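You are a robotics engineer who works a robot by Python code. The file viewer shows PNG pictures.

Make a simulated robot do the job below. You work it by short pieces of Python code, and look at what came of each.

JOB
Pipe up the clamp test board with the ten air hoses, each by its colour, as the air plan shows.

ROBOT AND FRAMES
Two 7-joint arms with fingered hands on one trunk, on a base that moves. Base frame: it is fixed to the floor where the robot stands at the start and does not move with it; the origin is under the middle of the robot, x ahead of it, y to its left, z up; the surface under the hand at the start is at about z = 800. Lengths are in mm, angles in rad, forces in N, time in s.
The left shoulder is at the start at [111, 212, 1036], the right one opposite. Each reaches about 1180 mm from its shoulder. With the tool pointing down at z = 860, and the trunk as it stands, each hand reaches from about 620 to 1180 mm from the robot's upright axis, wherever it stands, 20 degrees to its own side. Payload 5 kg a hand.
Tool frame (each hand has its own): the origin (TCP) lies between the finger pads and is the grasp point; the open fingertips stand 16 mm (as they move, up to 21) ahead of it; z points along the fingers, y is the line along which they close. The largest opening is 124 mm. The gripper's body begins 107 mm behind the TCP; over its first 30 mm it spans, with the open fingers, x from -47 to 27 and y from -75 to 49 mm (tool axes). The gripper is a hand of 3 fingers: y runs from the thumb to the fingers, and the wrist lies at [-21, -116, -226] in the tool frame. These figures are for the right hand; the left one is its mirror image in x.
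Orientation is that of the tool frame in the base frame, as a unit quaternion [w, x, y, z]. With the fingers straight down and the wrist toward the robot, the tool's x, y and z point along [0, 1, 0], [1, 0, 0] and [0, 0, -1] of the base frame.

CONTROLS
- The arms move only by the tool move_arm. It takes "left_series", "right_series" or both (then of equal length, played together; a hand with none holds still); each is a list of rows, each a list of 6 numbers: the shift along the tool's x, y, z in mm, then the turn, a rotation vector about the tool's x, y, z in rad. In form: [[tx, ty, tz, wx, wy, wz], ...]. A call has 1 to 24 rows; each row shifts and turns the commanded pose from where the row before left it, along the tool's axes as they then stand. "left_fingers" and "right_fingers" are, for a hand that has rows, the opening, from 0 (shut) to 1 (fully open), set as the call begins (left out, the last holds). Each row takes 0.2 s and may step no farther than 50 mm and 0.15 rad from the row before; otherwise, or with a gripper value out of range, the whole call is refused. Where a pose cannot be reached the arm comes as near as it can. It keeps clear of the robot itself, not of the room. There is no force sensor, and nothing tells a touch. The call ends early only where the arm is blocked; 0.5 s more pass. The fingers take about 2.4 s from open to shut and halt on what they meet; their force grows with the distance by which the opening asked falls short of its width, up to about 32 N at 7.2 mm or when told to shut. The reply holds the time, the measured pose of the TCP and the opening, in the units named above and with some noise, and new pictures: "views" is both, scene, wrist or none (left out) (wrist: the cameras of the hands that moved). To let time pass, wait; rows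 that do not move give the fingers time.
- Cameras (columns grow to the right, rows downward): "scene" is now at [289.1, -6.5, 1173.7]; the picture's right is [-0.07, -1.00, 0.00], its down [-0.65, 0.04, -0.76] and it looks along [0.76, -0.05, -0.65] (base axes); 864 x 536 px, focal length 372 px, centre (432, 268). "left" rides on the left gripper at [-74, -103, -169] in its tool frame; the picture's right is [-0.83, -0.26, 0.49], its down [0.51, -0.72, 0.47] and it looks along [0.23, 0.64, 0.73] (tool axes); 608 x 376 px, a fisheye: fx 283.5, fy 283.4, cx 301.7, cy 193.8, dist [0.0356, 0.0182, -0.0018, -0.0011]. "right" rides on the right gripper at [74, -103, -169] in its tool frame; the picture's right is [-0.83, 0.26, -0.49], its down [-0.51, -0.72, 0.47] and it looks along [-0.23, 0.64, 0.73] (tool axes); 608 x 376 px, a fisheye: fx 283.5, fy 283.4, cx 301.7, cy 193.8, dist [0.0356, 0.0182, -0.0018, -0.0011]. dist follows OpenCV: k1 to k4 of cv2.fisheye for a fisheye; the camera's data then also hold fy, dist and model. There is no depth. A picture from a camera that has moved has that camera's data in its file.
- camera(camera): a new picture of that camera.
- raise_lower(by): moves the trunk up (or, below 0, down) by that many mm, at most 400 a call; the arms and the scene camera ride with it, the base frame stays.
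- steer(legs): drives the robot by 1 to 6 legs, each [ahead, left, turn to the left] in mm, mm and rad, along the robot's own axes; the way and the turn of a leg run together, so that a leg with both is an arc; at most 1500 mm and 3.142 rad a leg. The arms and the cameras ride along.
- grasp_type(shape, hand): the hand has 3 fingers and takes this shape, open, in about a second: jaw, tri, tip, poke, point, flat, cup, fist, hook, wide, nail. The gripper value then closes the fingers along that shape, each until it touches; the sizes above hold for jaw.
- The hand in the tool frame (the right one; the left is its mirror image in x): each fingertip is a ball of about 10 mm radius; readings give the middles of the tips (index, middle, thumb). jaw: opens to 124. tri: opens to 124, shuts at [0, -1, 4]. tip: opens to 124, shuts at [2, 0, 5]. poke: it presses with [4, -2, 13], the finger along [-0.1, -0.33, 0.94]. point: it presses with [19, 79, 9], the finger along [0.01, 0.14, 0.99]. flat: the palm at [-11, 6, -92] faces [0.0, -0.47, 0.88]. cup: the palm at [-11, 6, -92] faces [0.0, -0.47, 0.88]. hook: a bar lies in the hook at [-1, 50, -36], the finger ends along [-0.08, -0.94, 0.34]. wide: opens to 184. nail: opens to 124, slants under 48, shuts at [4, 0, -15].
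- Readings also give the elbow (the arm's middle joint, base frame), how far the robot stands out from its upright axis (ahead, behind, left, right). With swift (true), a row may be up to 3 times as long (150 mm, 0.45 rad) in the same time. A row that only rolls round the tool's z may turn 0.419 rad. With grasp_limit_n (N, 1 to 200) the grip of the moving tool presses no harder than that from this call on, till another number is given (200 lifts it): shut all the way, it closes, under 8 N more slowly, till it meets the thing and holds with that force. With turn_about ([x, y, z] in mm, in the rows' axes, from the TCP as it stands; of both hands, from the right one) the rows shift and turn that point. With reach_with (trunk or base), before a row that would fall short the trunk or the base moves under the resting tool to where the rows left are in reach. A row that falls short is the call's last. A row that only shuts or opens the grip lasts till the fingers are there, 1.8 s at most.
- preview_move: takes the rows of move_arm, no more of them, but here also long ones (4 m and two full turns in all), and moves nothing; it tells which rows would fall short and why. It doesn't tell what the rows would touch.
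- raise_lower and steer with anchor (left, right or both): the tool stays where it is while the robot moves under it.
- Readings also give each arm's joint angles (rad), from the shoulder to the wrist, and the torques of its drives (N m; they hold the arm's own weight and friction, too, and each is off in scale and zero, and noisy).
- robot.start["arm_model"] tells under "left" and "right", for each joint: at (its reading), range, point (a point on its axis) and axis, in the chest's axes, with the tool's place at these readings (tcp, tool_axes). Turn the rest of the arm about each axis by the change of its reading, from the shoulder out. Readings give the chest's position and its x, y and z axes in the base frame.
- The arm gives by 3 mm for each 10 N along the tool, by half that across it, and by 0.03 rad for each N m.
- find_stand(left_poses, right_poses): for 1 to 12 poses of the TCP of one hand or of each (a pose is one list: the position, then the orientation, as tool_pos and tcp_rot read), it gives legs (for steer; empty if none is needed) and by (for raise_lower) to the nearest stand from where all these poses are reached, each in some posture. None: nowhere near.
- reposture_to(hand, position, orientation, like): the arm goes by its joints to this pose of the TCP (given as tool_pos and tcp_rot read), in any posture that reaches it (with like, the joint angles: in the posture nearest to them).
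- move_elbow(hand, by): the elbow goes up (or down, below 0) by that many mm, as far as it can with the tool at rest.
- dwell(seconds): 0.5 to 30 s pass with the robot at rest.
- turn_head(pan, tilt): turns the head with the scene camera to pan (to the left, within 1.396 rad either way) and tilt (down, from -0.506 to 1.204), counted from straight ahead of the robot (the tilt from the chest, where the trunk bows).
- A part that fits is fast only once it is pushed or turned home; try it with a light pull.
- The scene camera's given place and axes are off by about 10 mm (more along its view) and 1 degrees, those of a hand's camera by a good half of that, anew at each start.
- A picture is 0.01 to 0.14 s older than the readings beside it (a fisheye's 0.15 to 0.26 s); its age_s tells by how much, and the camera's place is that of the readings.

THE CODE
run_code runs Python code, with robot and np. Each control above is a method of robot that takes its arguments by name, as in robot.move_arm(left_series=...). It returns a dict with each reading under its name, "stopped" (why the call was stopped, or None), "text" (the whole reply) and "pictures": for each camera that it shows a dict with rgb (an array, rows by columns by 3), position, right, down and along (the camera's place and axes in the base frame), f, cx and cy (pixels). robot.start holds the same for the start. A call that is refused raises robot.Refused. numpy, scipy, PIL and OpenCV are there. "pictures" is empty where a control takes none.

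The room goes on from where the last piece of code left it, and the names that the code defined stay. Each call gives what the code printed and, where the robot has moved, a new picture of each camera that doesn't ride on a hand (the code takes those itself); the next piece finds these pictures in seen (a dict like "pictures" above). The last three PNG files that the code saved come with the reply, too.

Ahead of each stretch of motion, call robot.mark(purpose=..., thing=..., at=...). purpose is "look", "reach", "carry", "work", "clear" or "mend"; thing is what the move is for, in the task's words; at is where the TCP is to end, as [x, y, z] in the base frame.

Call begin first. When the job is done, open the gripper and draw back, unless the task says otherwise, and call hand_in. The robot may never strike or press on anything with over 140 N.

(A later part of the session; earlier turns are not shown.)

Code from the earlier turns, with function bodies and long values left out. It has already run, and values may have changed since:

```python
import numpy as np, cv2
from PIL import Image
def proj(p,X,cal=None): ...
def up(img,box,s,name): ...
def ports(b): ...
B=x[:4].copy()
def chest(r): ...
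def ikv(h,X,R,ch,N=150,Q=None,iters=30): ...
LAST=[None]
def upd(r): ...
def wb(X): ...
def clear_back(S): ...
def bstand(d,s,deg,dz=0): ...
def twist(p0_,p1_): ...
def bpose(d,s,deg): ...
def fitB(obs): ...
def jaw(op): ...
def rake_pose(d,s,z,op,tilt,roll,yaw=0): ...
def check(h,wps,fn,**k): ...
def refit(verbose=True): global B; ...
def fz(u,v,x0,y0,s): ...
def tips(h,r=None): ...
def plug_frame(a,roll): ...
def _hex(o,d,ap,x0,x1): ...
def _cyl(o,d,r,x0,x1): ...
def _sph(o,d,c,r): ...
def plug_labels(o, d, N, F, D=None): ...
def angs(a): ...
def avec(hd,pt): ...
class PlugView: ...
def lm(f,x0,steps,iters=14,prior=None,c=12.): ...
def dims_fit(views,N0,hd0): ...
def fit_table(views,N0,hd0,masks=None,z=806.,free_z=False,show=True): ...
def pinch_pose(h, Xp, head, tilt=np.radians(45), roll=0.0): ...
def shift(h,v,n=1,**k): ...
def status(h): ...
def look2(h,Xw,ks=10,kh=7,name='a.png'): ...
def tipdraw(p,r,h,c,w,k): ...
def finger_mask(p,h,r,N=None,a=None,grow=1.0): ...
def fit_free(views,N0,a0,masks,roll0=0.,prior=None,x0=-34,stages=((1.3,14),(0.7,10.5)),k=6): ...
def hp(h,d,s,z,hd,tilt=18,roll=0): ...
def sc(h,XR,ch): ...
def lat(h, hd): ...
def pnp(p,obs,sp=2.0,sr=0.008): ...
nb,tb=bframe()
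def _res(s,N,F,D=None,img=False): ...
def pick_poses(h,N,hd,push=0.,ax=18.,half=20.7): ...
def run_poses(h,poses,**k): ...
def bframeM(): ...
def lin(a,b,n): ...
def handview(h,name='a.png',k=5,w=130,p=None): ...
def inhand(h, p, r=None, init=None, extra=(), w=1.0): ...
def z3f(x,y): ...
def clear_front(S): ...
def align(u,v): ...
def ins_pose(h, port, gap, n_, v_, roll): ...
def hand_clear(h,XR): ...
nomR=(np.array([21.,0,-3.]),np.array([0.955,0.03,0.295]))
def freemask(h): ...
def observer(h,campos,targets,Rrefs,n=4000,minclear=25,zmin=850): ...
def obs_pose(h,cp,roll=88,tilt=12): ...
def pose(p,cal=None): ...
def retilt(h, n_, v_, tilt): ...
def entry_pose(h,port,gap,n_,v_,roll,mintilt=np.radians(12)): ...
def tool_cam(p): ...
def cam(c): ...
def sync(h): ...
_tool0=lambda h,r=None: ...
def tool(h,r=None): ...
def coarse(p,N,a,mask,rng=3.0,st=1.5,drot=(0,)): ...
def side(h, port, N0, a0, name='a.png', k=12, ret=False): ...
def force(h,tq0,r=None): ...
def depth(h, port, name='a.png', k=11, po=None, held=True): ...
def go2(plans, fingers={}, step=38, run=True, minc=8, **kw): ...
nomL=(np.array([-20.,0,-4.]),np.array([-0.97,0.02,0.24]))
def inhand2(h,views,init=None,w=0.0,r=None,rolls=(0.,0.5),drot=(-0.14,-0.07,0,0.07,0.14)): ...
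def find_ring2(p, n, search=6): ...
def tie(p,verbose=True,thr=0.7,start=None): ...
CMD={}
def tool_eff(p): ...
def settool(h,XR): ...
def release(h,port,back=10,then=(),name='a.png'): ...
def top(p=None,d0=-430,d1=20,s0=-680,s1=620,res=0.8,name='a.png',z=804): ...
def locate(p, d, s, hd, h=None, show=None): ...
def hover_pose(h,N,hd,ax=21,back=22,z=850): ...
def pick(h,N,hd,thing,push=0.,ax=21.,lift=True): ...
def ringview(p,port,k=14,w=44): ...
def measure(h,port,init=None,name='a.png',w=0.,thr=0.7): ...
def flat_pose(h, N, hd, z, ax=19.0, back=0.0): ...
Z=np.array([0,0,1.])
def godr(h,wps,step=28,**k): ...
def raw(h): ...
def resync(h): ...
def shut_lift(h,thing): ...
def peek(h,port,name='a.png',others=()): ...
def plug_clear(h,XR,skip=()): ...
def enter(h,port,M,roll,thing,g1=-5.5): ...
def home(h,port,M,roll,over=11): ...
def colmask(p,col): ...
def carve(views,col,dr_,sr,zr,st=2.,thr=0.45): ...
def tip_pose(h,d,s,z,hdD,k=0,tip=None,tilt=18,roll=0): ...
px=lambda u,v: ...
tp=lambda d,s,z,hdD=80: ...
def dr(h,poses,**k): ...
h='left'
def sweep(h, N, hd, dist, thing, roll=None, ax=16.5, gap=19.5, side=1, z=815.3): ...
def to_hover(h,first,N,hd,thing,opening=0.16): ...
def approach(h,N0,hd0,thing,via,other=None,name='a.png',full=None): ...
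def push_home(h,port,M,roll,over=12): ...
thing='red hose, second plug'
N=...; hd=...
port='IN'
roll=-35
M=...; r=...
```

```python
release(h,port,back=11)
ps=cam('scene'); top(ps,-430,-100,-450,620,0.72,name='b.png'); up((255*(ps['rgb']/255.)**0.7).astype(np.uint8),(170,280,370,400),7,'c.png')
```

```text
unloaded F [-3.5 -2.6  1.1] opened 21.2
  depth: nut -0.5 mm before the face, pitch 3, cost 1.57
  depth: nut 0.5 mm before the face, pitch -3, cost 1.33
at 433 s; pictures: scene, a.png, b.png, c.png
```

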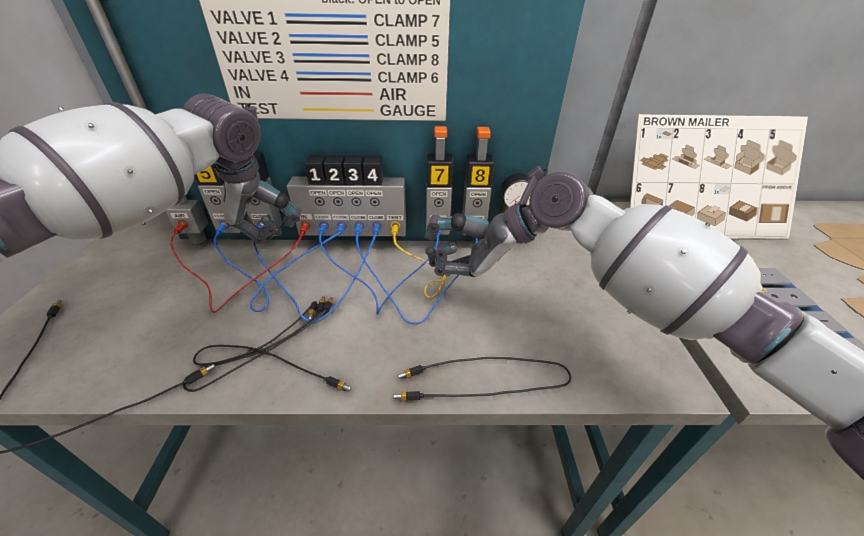

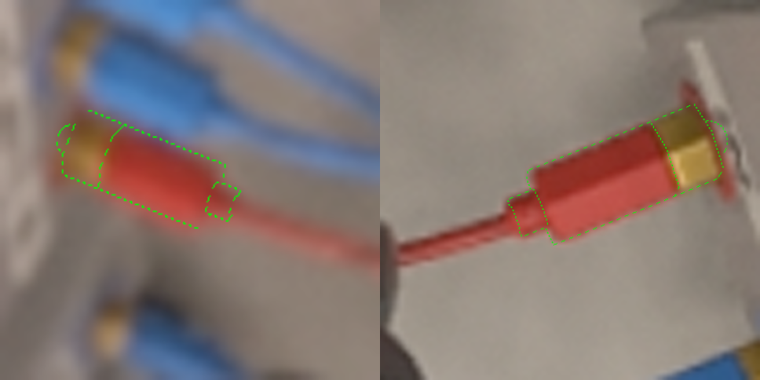

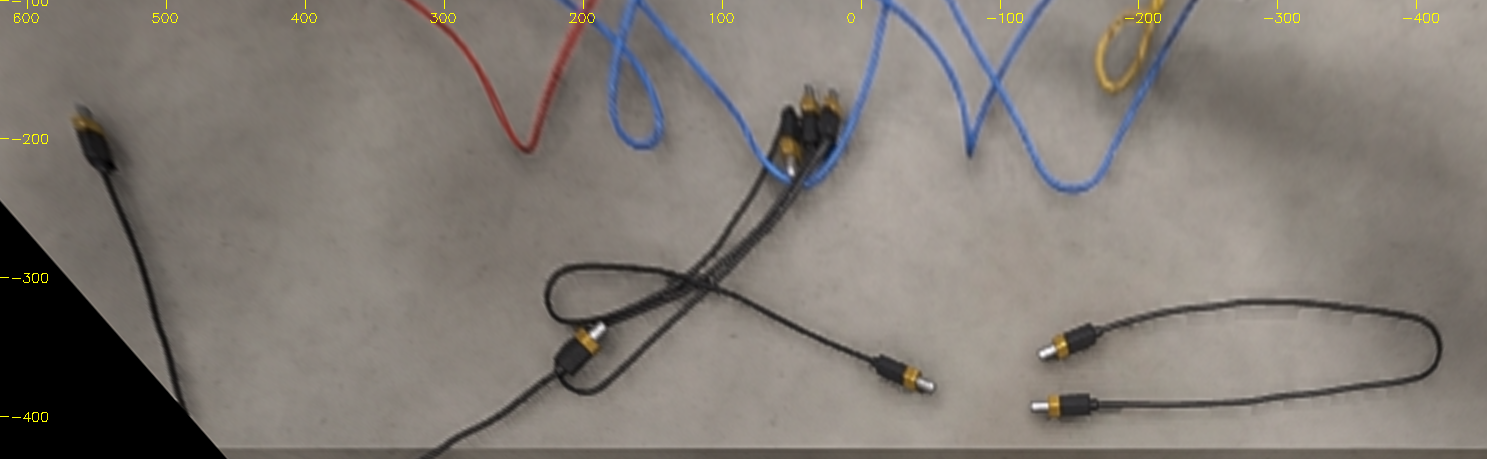

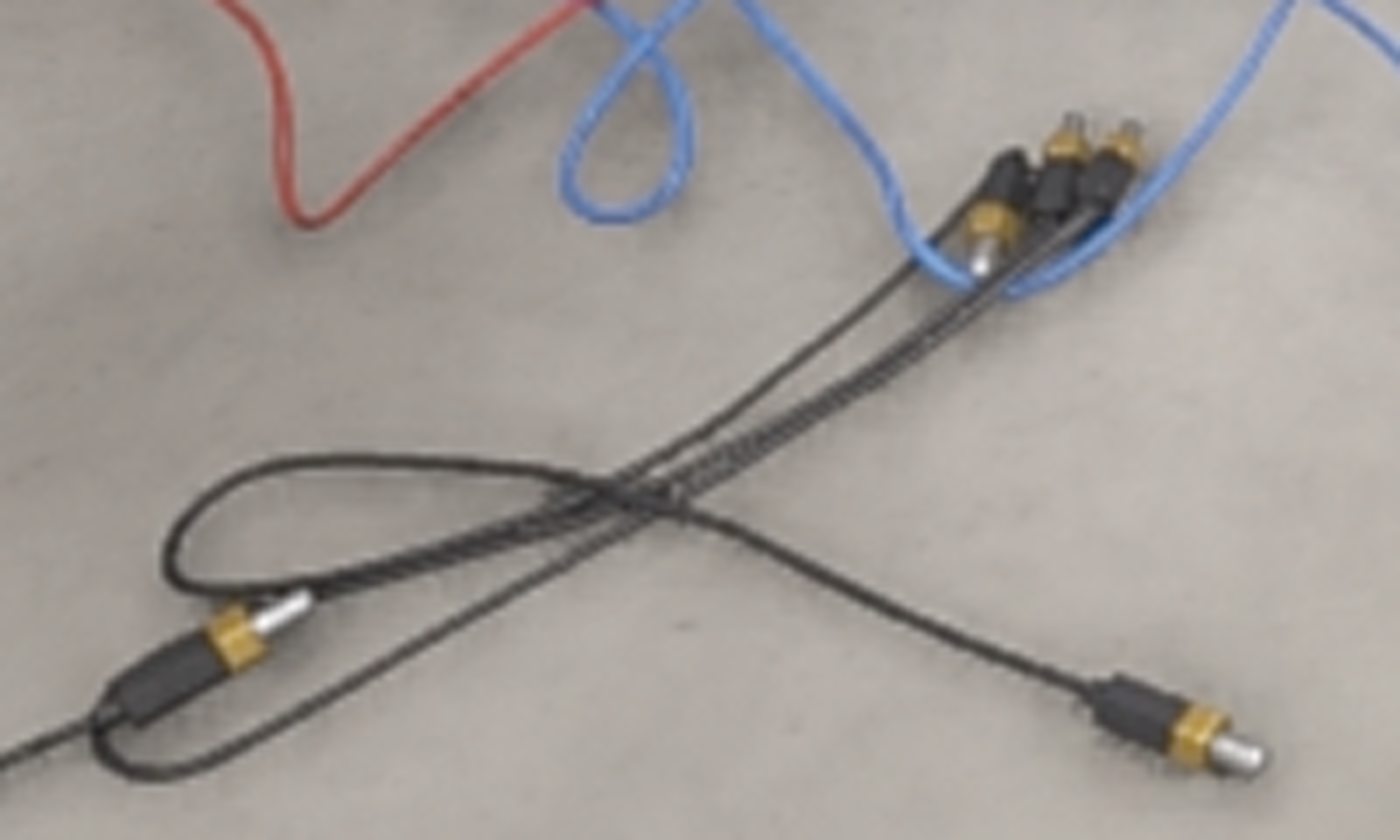

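```python
ch=chest(LAST[0])
for hh,nom,rolls in (('left',nomL,(15,0,-20,-35,-45)),('right',nomR,(-14,0,20,30,45))):
    print(hh,rolls)
    for port_ in ('5O','6O','1O','2O','3O','4O','7O','8O'):
        print('%4s'%port_,[(int(hand_clear(hh,ins_pose(hh,port_,-14,*nom,ro))[1]),round(float(sc(hh,ins_pose(hh,port_,-20,*nom,ro),ch)),2)) for ro in rolls])
for nm,hh,a_ in (('G1','right',(-343,-160,811,112)),('G2','right',(-392,-155,811,90)),('A1','left',(-368,-25,811,-115)),('A2R0','right',(-320,-50,811,0)),('A2R30','right',(-320,-50,811,30)),('A2R60','right',(-320,-50,811,60)),('A2R-30','right',(-320,-50,811,-30)),('A2L','left',(-320,20,811,-45)),('A2L0','left',(-320,0,811,0)),('B2','left',(-205,550,811,22)),('C','left',(-290,130,811,-50))):
    print(nm,round(float(sc(hh,hp(hh,*a_),ch)),2))
```

```text
left (15, 0, -20, -35, -45)
  5O [(5, 0.45), (5, 0.47), (6, 0.66), (6, 0.72), (5, 0.65)]
  6O [(5, 0.38), (6, 0.45), (6, 0.59), (6, 0.72), (6, 0.62)]
  1O [(5, 0.33), (5, 0.48), (5, 0.56), (5, 0.63), (5, 0.65)]
  2O [(5, 0.26), (5, 0.34), (5, 0.56), (5, 0.43), (5, 0.77)]
  3O [(-10, 0.23), (5, 0.43), (5, 0.59), (5, 0.66), (5, 0.71)]
  4O [(-20, 0.28), (5, 0.44), (5, 0.57), (5, 0.59), (5, 0.66)]
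  7O [(5, 0.14), (5, 0.3), (6, 0.49), (6, 0.52), (6, 0.55)]
  8O [(5, -1.0), (6, -1.0), (6, 0.3), (6, 0.45), (6, 0.5)]
right (-14, 0, 20, 30, 45)
  5O [(7, -1.0), (-8, -1.0), (7, -1.0), (7, -1.0), (7, -1.0)]
  6O [(-2, -1.0), (7, -1.0), (7, -1.0), (7, -1.0), (7, -1.0)]
  1O [(-10, -1.0), (6, -1.0), (6, -1.0), (6, 0.02), (6, 0.26)]
  2O [(-3, -1.0), (6, -1.0), (6, 0.01), (6, 0.21), (6, 0.35)]
  3O [(6, -1.0), (6, -1.0), (6, 0.2), (6, 0.32), (6, 0.45)]
  4O [(6, -1.0), (6, 0.04), (6, 0.31), (6, 0.39), (6, 0.47)]
  7O [(7, 0.22), (7, 0.36), (7, 0.31), (7, 0.5), (7, 0.51)]
  8O [(7, 0.25), (7, 0.26), (7, 0.51), (7, 0.55), (7, 0.62)]
G1 0.42
G2 0.25
A1 0.34
A2R0 0.04
A2R30 0.07
A2R60 0.38
A2R-30 0.1
A2L 0.32
A2L0 0.08
B2 0.49
C 0.38
at 433 s; pictures: none, as the robot has not moved
```

```python
def sc2(h,XR,ch,N=260):
    Q,m,pts=ikv(h,XR[0],XR[1],ch,N); k=(pts[:,3,2]>930)&(Q[:,5]<0)
    return round(float(m[k].max()),2) if k.any() else -1
tasks={'3O_Rrev':('right',ins_pose('right','3O',-24,*nomR,-14)),'6O_R':('right',ins_pose('right','6O',-24,*nomR,45)),'7O_L':('left',ins_pose('left','7O',-24,*nomL,-50)),'8O_L':('left',ins_pose('left','8O',-24,*nomL,-55)),
'4O_L':('left',ins_pose('left','4O',-24,*nomL,-45)),'B2':('left',hp('left',-205,550,811,15)),'G1':('right',hp('right',-343,-160,811,110)),'G2':('right',hp('right',-392,-155,811,90)),'C':('left',hp('left',-290,130,811,-50))}
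st=[(-990,-60,0),(-990,0,0),(-990,40,0),(-990,90,0),(-940,0,0),(-940,40,0),(-900,20,0)]
print(st)
for k,(hh,XR) in tasks.items(): print('%9s'%k,[sc2(hh,XR,bstand(*s_)) for s_ in st])
```

```text
[(-990, -60, 0), (-990, 0, 0), (-990, 40, 0), (-990, 90, 0), (-940, 0, 0), (-940, 40, 0), (-900, 20, 0)]
  3O_Rrev [0.17, 0.17, 0.29, 0.22, 0.2, 0.05, 0.17]
     6O_R [0.19, 0.36, 0.43, 0.5, 0.38, 0.39, 0.29]
     7O_L [0.5, 0.38, 0.28, 0.09, 0.42, 0.37, 0.36]
     8O_L [0.37, 0.2, -1, -1, 0.35, 0.25, 0.29]
     4O_L [0.57, 0.55, 0.53, 0.45, 0.44, 0.42, 0.36]
       B2 [0.4, 0.3, 0.27, 0.21, 0.27, 0.22, 0.21]
       G1 [0.36, 0.36, 0.38, 0.41, 0.25, 0.26, 0.17]
       G2 [0.17, 0.17, 0.17, 0.2, 0.06, 0.07, -1]
        C [0.37, 0.39, 0.42, 0.41, 0.28, 0.3, 0.2]
at 433 s; pictures: none, as the robot has not moved
```

```python
thing='first black hose, first plug'
N0,hd0=locate(ps,-375,-42,-115)
CMD[h]=LAST[0]['left_raw']; settool(h,CMD[h]); Hv=hover_pose(h,N0,hd0)
robot.mark(purpose="reach", thing=thing, at=pick_poses(h,N0,hd0,ax=21)[-1][0].tolist())
r=go2({'left':[hp(h,-185,130,950,-35,17,-25),hp(h,-320,35,905,-95,18,-5),Hv],'right':[obs_pose('right',(-125,-440,1085))]})
if r:
    cur=LAST[0]['robot x, y, heading']; leg=twist(cur,bpose(-990,28,0)); print(leg)
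    r=upd(robot.steer(legs=[leg],anchor='left')); print(r['stopped'],r['robot x, y, heading'],wb(np.r_[r['robot x, y, heading'][:2],0]))
    p=cam(h); tie(p); CMD[h]=tool_eff(p); settool(h,CMD[h]); N,hd=locate(p,*wb(N0)[:2],np.degrees(hd0-B[3]),h=h,show='a.png')
    Image.fromarray(cv2.resize(p['rgb'],None,fx=1.6,fy=1.6,interpolation=cv2.INTER_CUBIC)).save('b.png'); print(wb(tips(h)[0]),r['left_joint angles'])
```

```text
plug at [-375.8  -41.1  806. ] heading -114.0 cost 0.94
left rows 18 clear board/parts/bench [79. 64. 39.]
right rows 18 clear board/parts/bench [147. 111.  74.]
between arms 263
left err [-3.   2.8  5.9] q [ 1.79  1.2  -1.52  2.19  1.01 -0.76  0.99] open 21.0
right err [ 1.1  1.9 -1.2] q [ 1.56  0.79 -0.92  1.6   1.81 -1.13  2.33] open 20.6
[-0.7525716128152409, 197.04944719766448, 0.009418408390713229]
None [-99.1, -204.8, 0.161] [-992.57   32.15    0.  ]
left rings ['5O', '6O', '1O', '2O', '3O', '4O'] rms 0.02 cal [-0.   6.4  6.3] [0.3  0.03 0.45]
plug at [-376.7  -40.5  806. ] heading -113.6 cost 0.72
[-339.49   -4.69  855.34] [1.772, 0.775, -1.497, 2.162, 0.754, -1.038, 1.346]
at 441 s; pictures: scene, a.png, b.png
```

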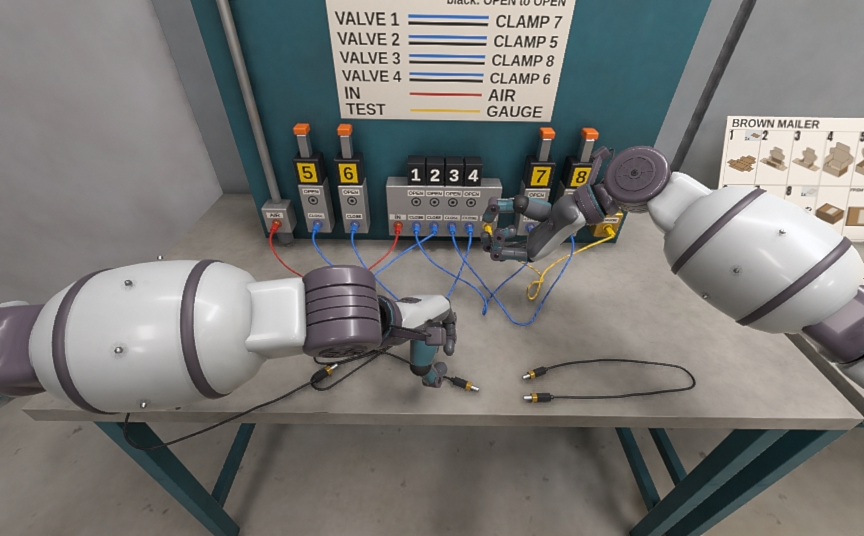

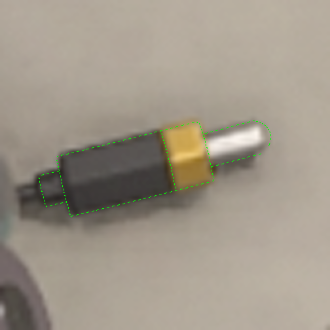

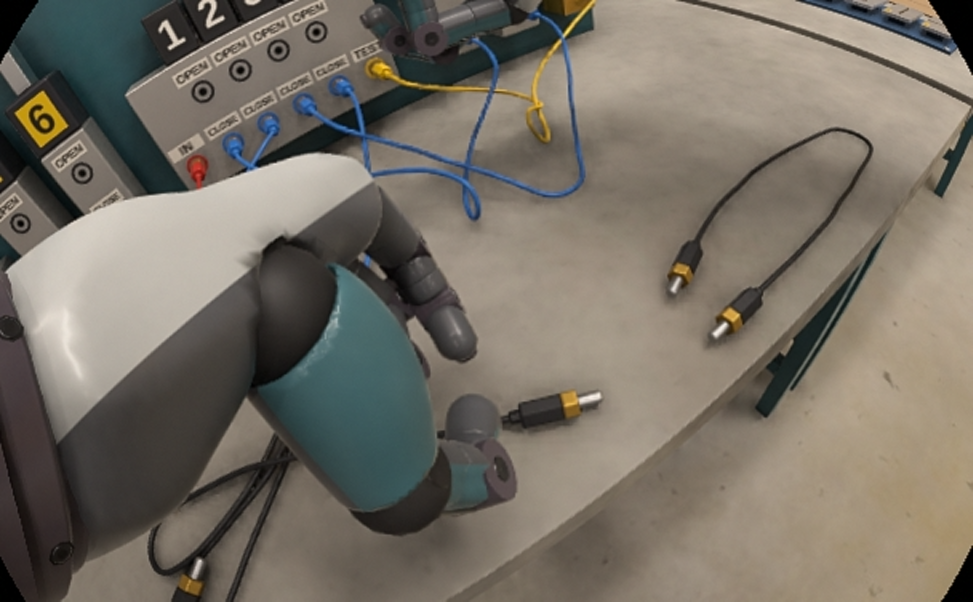

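```python
r=pick(h,N,hd,thing); p,im=handview(h,name='b.png')
if 3<r['left_opening']<10:
    T=hp(h,-310,455,1000,-45,18,-15)
    robot.mark(purpose="carry", thing=thing+", drawing the hose free", at=T[0].tolist())
    r=go2({'left':[hp(h,-285,70,955,-95,18,-5),hp(h,-245,260,1010,-68,18,-10),T]},grasp_limit_n=12)
    CMD[h]=tool(h)
ps=cam('scene'); top(ps,-430,-100,-250,620,0.62,name='a.png');
```

```text
shut: open 8.3 tips [-6.4, 11.6, -14.7] [-3.2, -16.4, -17.0]
lifted: open 6.4
left rows 17 clear board/parts/bench [229. 183.  48.]
between arms 111
left err [-0.6 -1.6  0.8] q [ 1.93  1.36 -1.28  2.05  1.16 -1.46  1.72] open 6.3
at 448 s; pictures: scene, b.png, a.png
```

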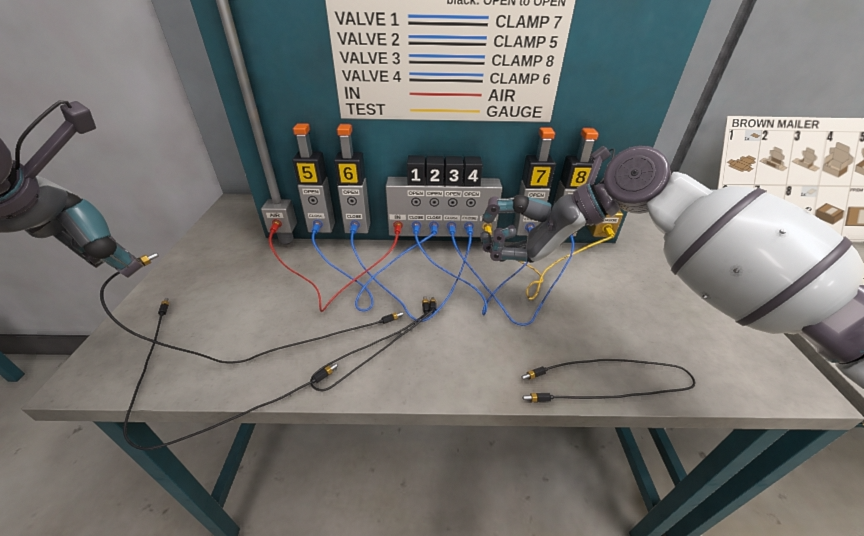

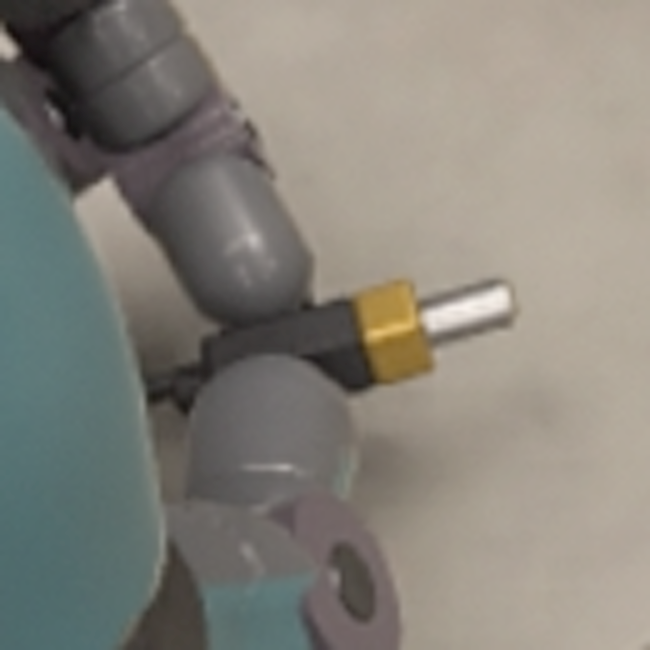

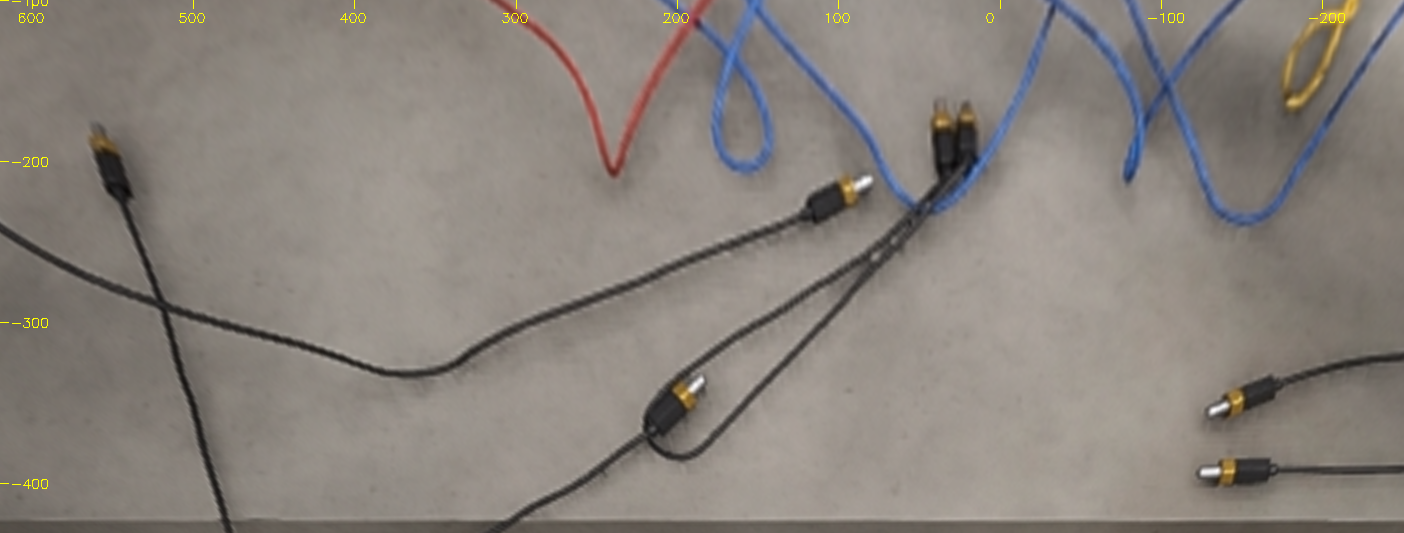

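```python
port='6O'; roll=-35
print(plug_clear(h,ins_pose(h,port,-14,*nomL,roll)),hand_clear(h,ins_pose(h,port,-14,*nomL,roll)))
XR=ins_pose(h,port,28,*nomL,roll)
robot.mark(purpose="carry", thing=thing+" to clamp 6 OPEN", at=XR[0].tolist())
r=go2({'left':[hp(h,-335,665,1000,-30,18,-18),hp(h,-230,600,1005,-15,18,-24),hp(h,-165,380,1000,-5,17,-30),hp(h,-120,225,965,0,16,-35),XR]},grasp_limit_n=15)
if r: M=measure(h,port)
```

```text
{} [ 16.   6. 115.]
left rows 23 clear board/parts/bench [ 58.  45. 115.]
between arms 234
left err [ 1.2 -1.9 -2.9] q [ 1.93  0.58 -1.29  1.31  1.22 -1.58  2.37] open 4.1
in hand: nut [-24.2  -1.8  -3.8] axis [-0.98 -0.05  0.18] seat [-4.5 -0.8 -7.4] roll 18 cost 5.31 | yaw -1.1 pitch 4.5 | one-view tip off [-0.2 -0.  -2.1]
  rings ['5O', '6O'] 5 tip from 6O [-24.9  -5.4   0.2]
at 454 s; pictures: scene, a.png
```

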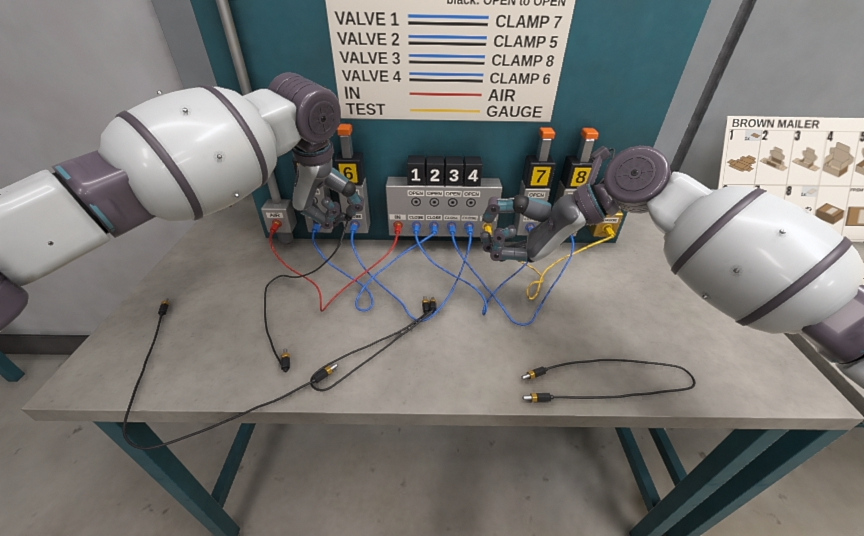

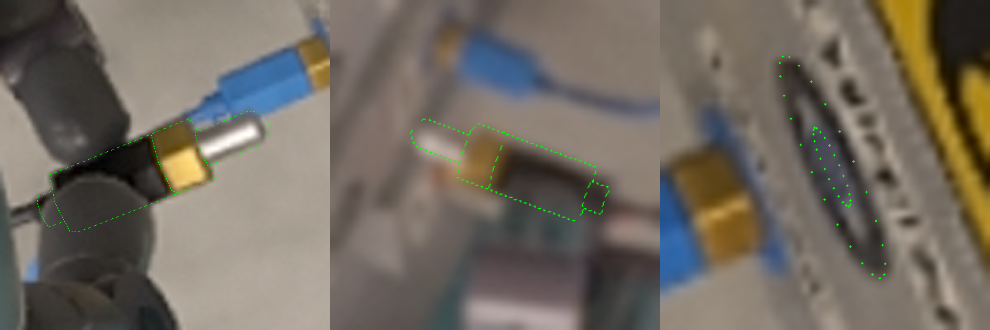

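```python
F,d=enter(h,port,M,roll,thing,g1=-6)
```

```text
entered: F [5.3 0.2 0.3]
  depth: nut 14.0 mm before the face, pitch -3, cost 1.26
at 455 s; pictures: scene, a.png
```

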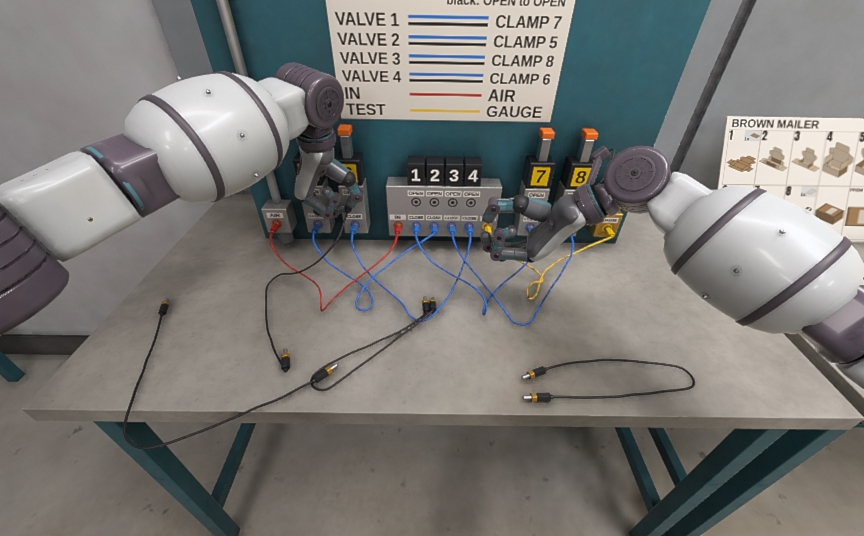

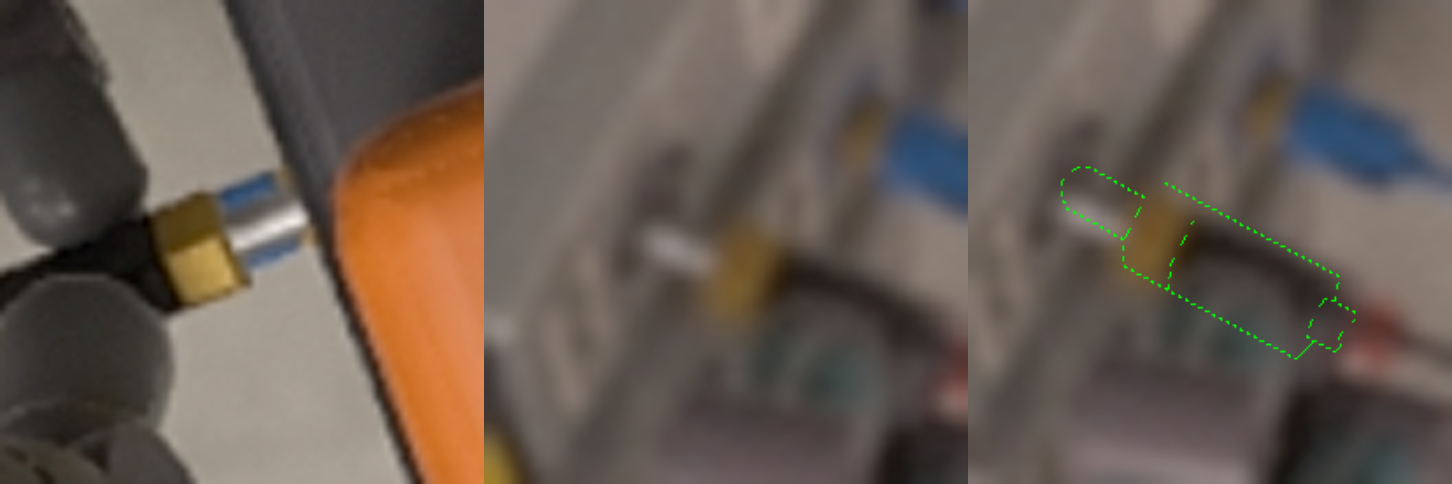

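```python
src='''
from scipy.ndimage import map_coordinates
def plane_view(p,O,e1,e2,r1,r2,st=0.25):
    A,Bq=np.meshgrid(np.arange(*r1,st),np.arange(*r2,st)); uv=proj(p,O+A.reshape(-1,1)*e1+Bq.reshape(-1,1)*e2)
    return np.stack([map_coordinates(p['rgb'][...,c].astype(float),[uv[:,1],uv[:,0]],order=3,mode='nearest') for c in range(3)],-1).reshape(*A.shape,3),A[0],Bq[:,0]
def side_z(h,port,gap,ds=0.,po=None):
    o='left' if h=='right' else 'right'
    if po is None: po=cam(o); nr=len(tie(po,verbose=False))
    Zu=np.array([0,0,1.]); I,dd,zz=plane_view(po,ports(B)[port]+ds*tb,nb,Zu,(-52,12),(-18,18))
    br=(I[...,0]+0.6*I[...,1]-1.6*I[...,2])/(I.mean(2)+25); best=None
    Sm=cv2.blur(br.astype(np.float32),(28,52))
    k=(dd>-gap-18-5)&(dd<-gap-18+5); kz=np.abs(zz)<7; j,i=np.unravel_index(np.argmax(Sm[np.ix_(kz,k)]),(kz.sum(),k.sum())); zn=zz[kz][j]; dn=dd[k][i]
    k=(dd>dn+7)&(dd<dn+14); pr=I[:,k].min(2).mean(1); pr=pr-cv2.blur(pr[:,None],(1,48))[:,0]; kz=np.abs(zz-zn)<4.5; zs=zz[kz][np.argmax(pr[kz])]
    im=np.clip(I,0,255).astype(np.uint8)[::-1]; im=cv2.resize(((im/255.)**0.8*255).astype(np.uint8),None,fx=2.5,fy=2.5).copy(); P=lambda d,z:(int((d+52)*10),int((18-z)*10))
    for z in (-7,7): cv2.line(im,P(dn-4,z),P(dn+4,z),(0,255,0),1)
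    for z in (-3.5,3.5): cv2.line(im,P(dn+4,z),P(0,z),(0,255,0),1)
    cv2.line(im,P(0,-11),P(0,11),(0,255,0),1); cv2.circle(im,P(dn,zn),3,(255,0,0),-1); cv2.circle(im,P(dn+10.5,zs),3,(255,0,0),-1)
    print('  side view: nut z %.1f, stem z %.1f, gap %.1f'%(zn,zs,-dn-18),'tied' if 'cal' in po else 'NOT TIED'); return zn,zs,-dn-18,im
'''
open('lib27.py','w').write(src); exec(src)
X,R=CMD[h]; robot.mark(purpose="mend", thing=thing+" into 6O", at=(X-13*nb-2.5*Z).tolist())
dr(h,[(X-7*nb,R),(X-13*nb-2.5*Z,R)])
zn,zs,g,im=side_z(h,port,7)
pw=cam(h); print([ (n_,find_ring2(pw,n_,7)[1]) for n_ in ('6O','5O','1O')])
Image.fromarray(np.hstack([cv2.resize(ringview(pw,port,k=6,w=80),(360,360)),im])).save('a.png')
```

```text
side view: nut z -0.2, stem z 1.2, gap 7.5 tied
[('6O', 0), ('5O', 0), ('1O', 0)]
at 456 s; pictures: scene, a.png
```

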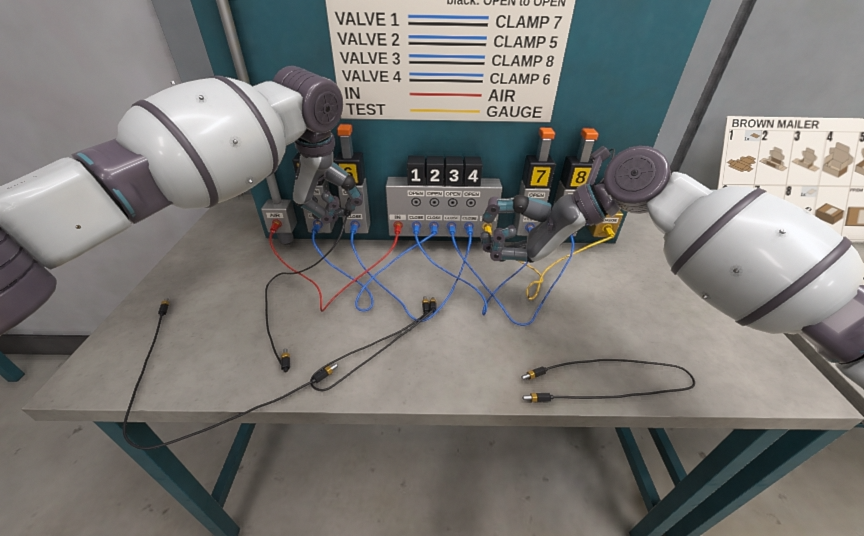

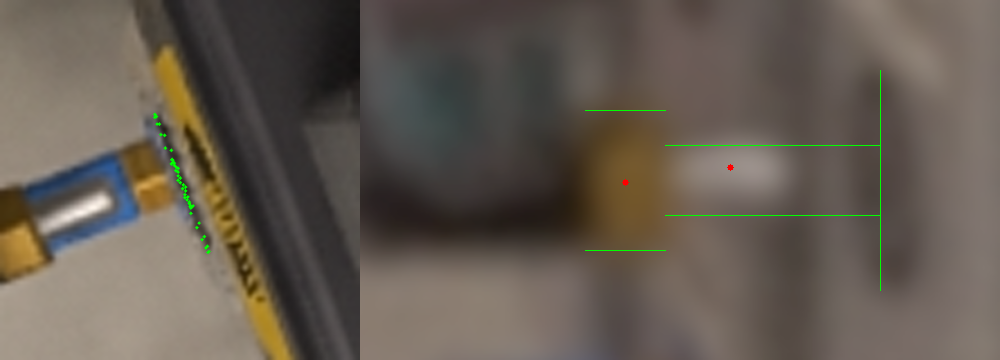

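```python
def go_in(h,port,M,dist,dz=0.,ds=0.):
    X,R=CMD[h]; X0=X+dz*Z+ds*tb; T=(X0+dist*nb,R); robot.mark(purpose="work", thing=M['thing']+" into "+port, at=T[0].tolist())
    dr(h,lin((X0,R),T,4)); F=force(h,M['tq']); print('entered: F',F.round(1))
    d,i2=depth(h,port,None); peek(h,port,others=[i2]); return F,d
F,d=go_in(h,port,M,13.5,dz=-0.3)
```

```text
entered: F [5.1 0.5 0.3]
  depth: nut 13.5 mm before the face, pitch -3, cost 1.23
at 457 s; pictures: scene, a.png
```

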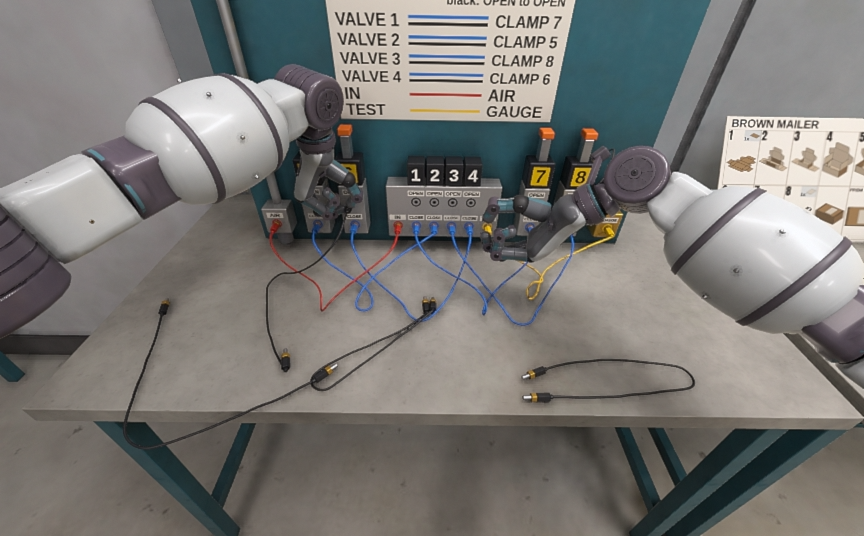

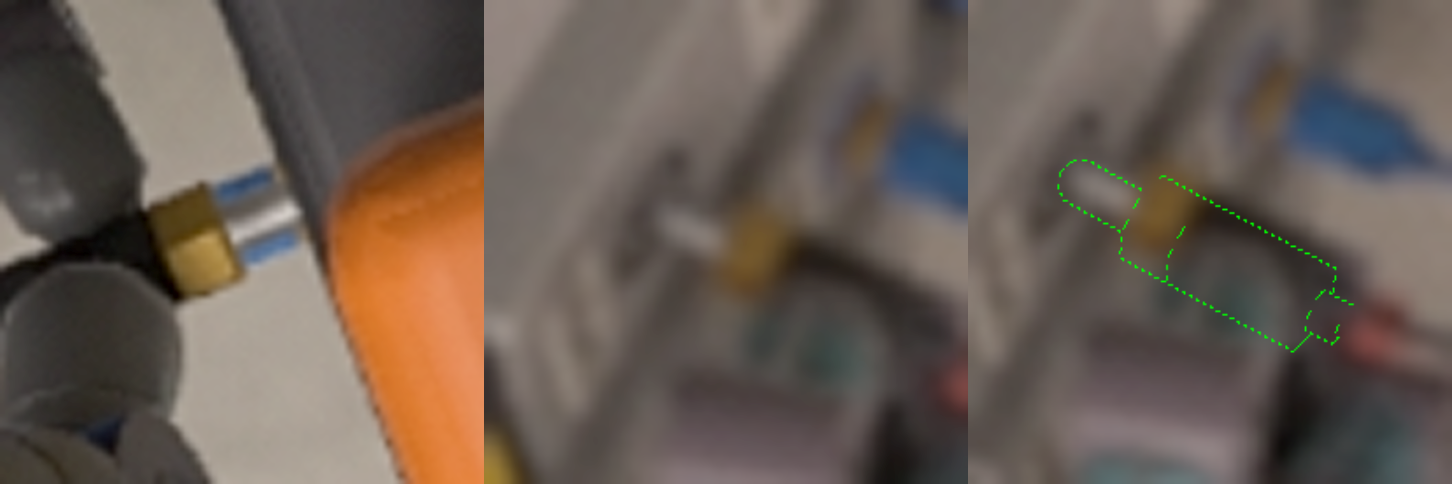

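```python
src='''
def top_view(h,port,pw=None):
    pw=pw or cam(h); I,dd,ss=plane_view(pw,ports(B)[port],nb,tb,(-52,12),(-18,18))
    im=np.clip(I,0,255).astype(np.uint8)[::-1]; im=cv2.resize(((im/255.)**0.8*255).astype(np.uint8),None,fx=2.5,fy=2.5).copy()
    for s in range(-15,16,5):
        y=int((18-s)*10)
        for x in (0,560,625): cv2.line(im,(x,y),(x+14,y),(0,255,0),1)
    return im,pw
'''
open('lib28.py','w').write(src); exec(src)
X,R=CMD[h]; robot.mark(purpose="mend", thing=thing+" into 6O", at=(X-14*nb-1.7*tb).tolist())
dr(h,[(X-7*nb,R),(X-15*nb-1.7*tb,R)])
zn,zs,g,im=side_z(h,port,9); it,pw=top_view(h,port)
Image.fromarray(np.hstack([it,im])).save('a.png')
```

```text
side view: nut z -1.8, stem z -0.8, gap 10.0 tied
at 458 s; pictures: scene, a.png
```

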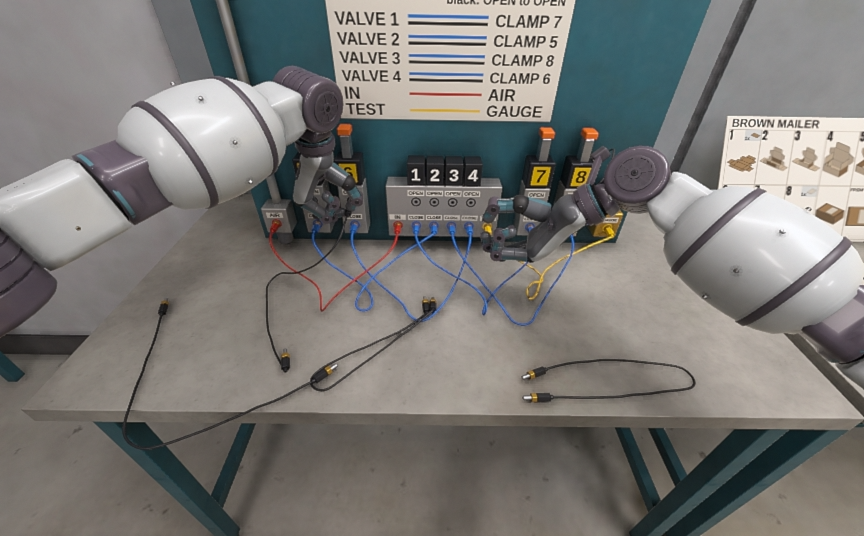

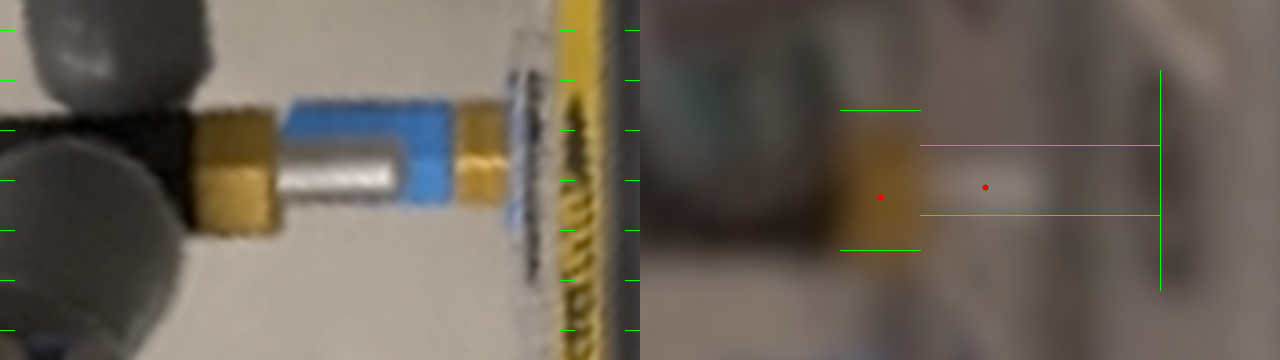

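```python
F,d=go_in(h,port,M,16,dz=1.6,ds=-0.5)
```

```text
entered: F [ 2.1 -0.3  0.3]
  depth: nut 10.0 mm before the face, pitch -3, cost 1.28
at 460 s; pictures: scene, a.png
```

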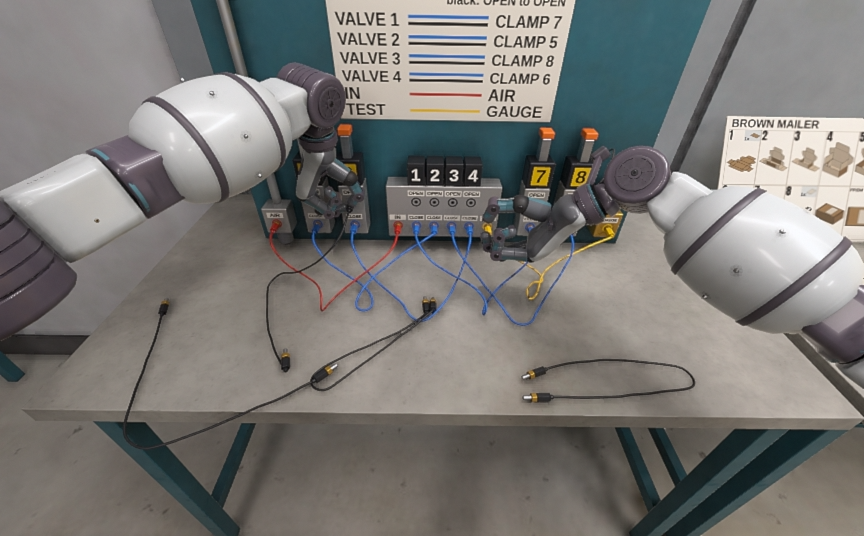

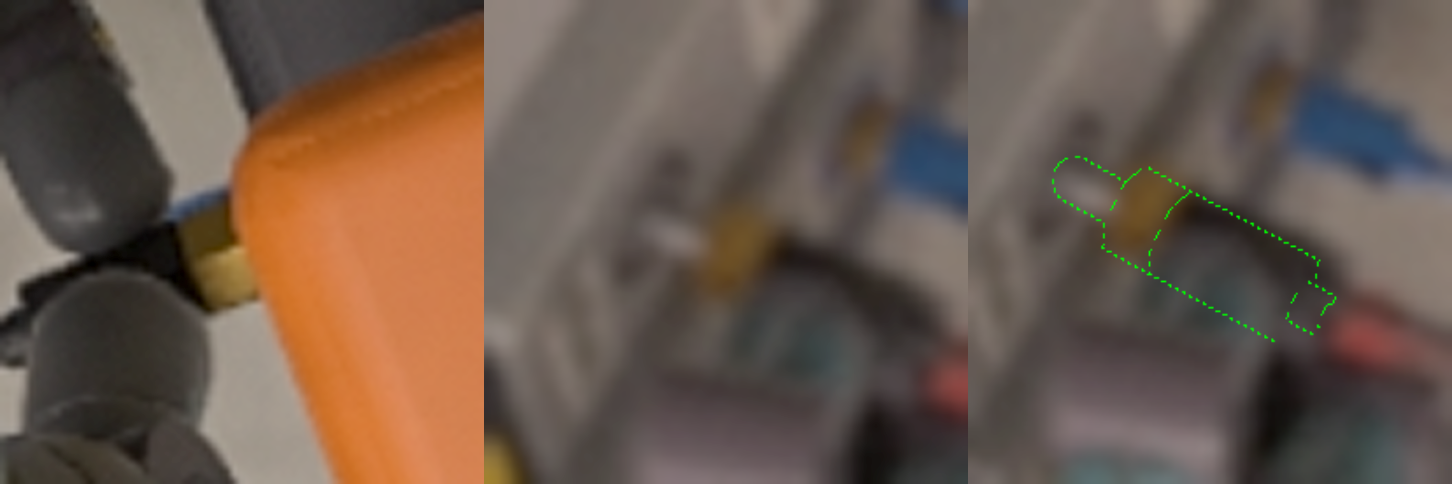

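```python
src='''
def push_home(h,port,M,roll,over=12,depth_now=10.):
    off=CMD[h][0]-entry_pose(h,port,depth_now-15.5,M['n'],M['v'],roll)[0]; print('offset',(bframeM()@off).round(1))
    n2,v2=retilt(h,M['n'],M['v'],max(np.arcsin(M['v'][2]),np.radians(15))); f=lambda g:(lambda E:(E[0]+off,E[1]))(ins_pose(h,port,g,n2,v2,roll))
    Ea,Em,Eb=f(-10),f(-16),f(-14-over); th=-Ea[1][:,1]
    robot.mark(purpose="work", thing=M.get('thing','air hose plug')+" into "+port, at=f(-14)[0].tolist())
    Ea=(Ea[0]+0.3*th,Ea[1]); Em=(Em[0]+0.9*th,Em[1])
    dr(h,lin(CMD[h],Ea,2)+[Em],grasp_limit_n=32); F=force(h,M['tq']); print('half way: F',F.round(1))
    la=np.clip(-0.45*F[1],-2,2)*tb+np.clip(-0.35*(F[2]-1),-1.5,1.5)*np.array([0,0,1.])
    r=dr(h,lin((Em[0]+la,Em[1]),(Eb[0]+la+1.6*th,Eb[1]),3)); F=force(h,M['tq']); print('pushed: F',F.round(1),'tips',r[h+'_fingertips'][0],r[h+'_fingertips'][2])
    return F
def home(h,port,M,roll,over=12,depth_now=10.):
    F=push_home(h,port,M,roll,over,depth_now); d,i2=depth(h,port,None); peek(h,port,others=[i2]); return F,d
'''
open('lib29.py','w').write(src); exec(src)
F,d=home(h,port,M,roll,over=11.5)
```

```text
offset [ 2.  -2.2 -1.2]
half way: F [11.2  0.7  2.4]
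pushed: F [22.5 -0.8  2.5] tips [-6.3, 10.8, -13.0] [-0.2, -13.9, -16.8]
  depth: nut 7.0 mm before the face, pitch -3, cost 1.31
at 462 s; pictures: scene, a.png
```

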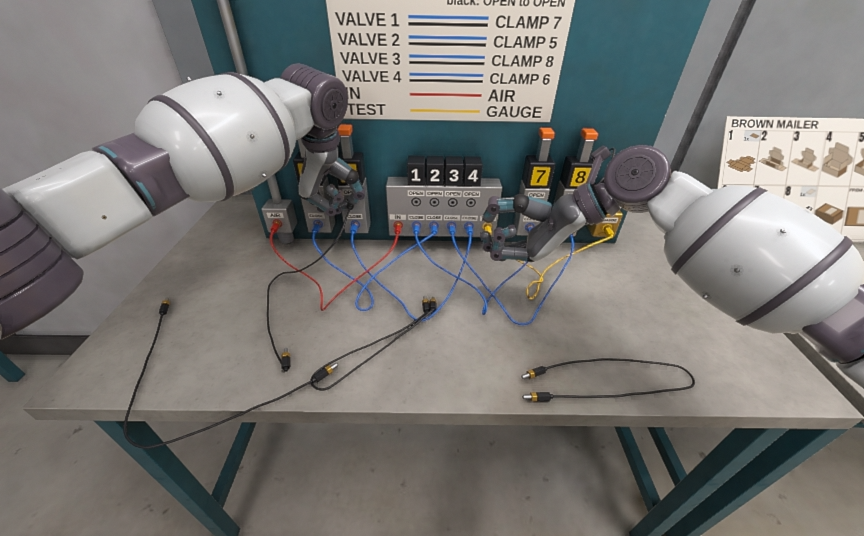

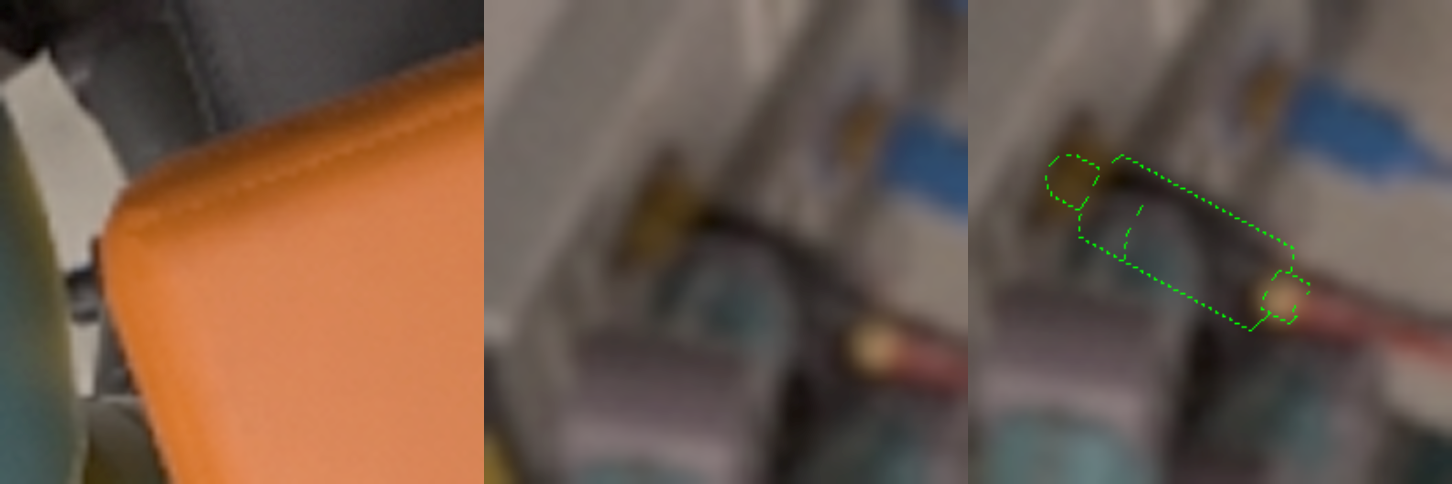

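```python
release(h,port,back=10.5)
ps=cam('scene'); top(ps,-430,-100,-100,620,0.5,name='b.png');
```

```text
unloaded F [-4.4 -1.7  1.3] opened 21.4
  depth: nut 0.5 mm before the face, pitch -3, cost 1.29
  depth: nut 1.0 mm before the face, pitch 0, cost 1.91
at 465 s; pictures: scene, a.png, b.png
```

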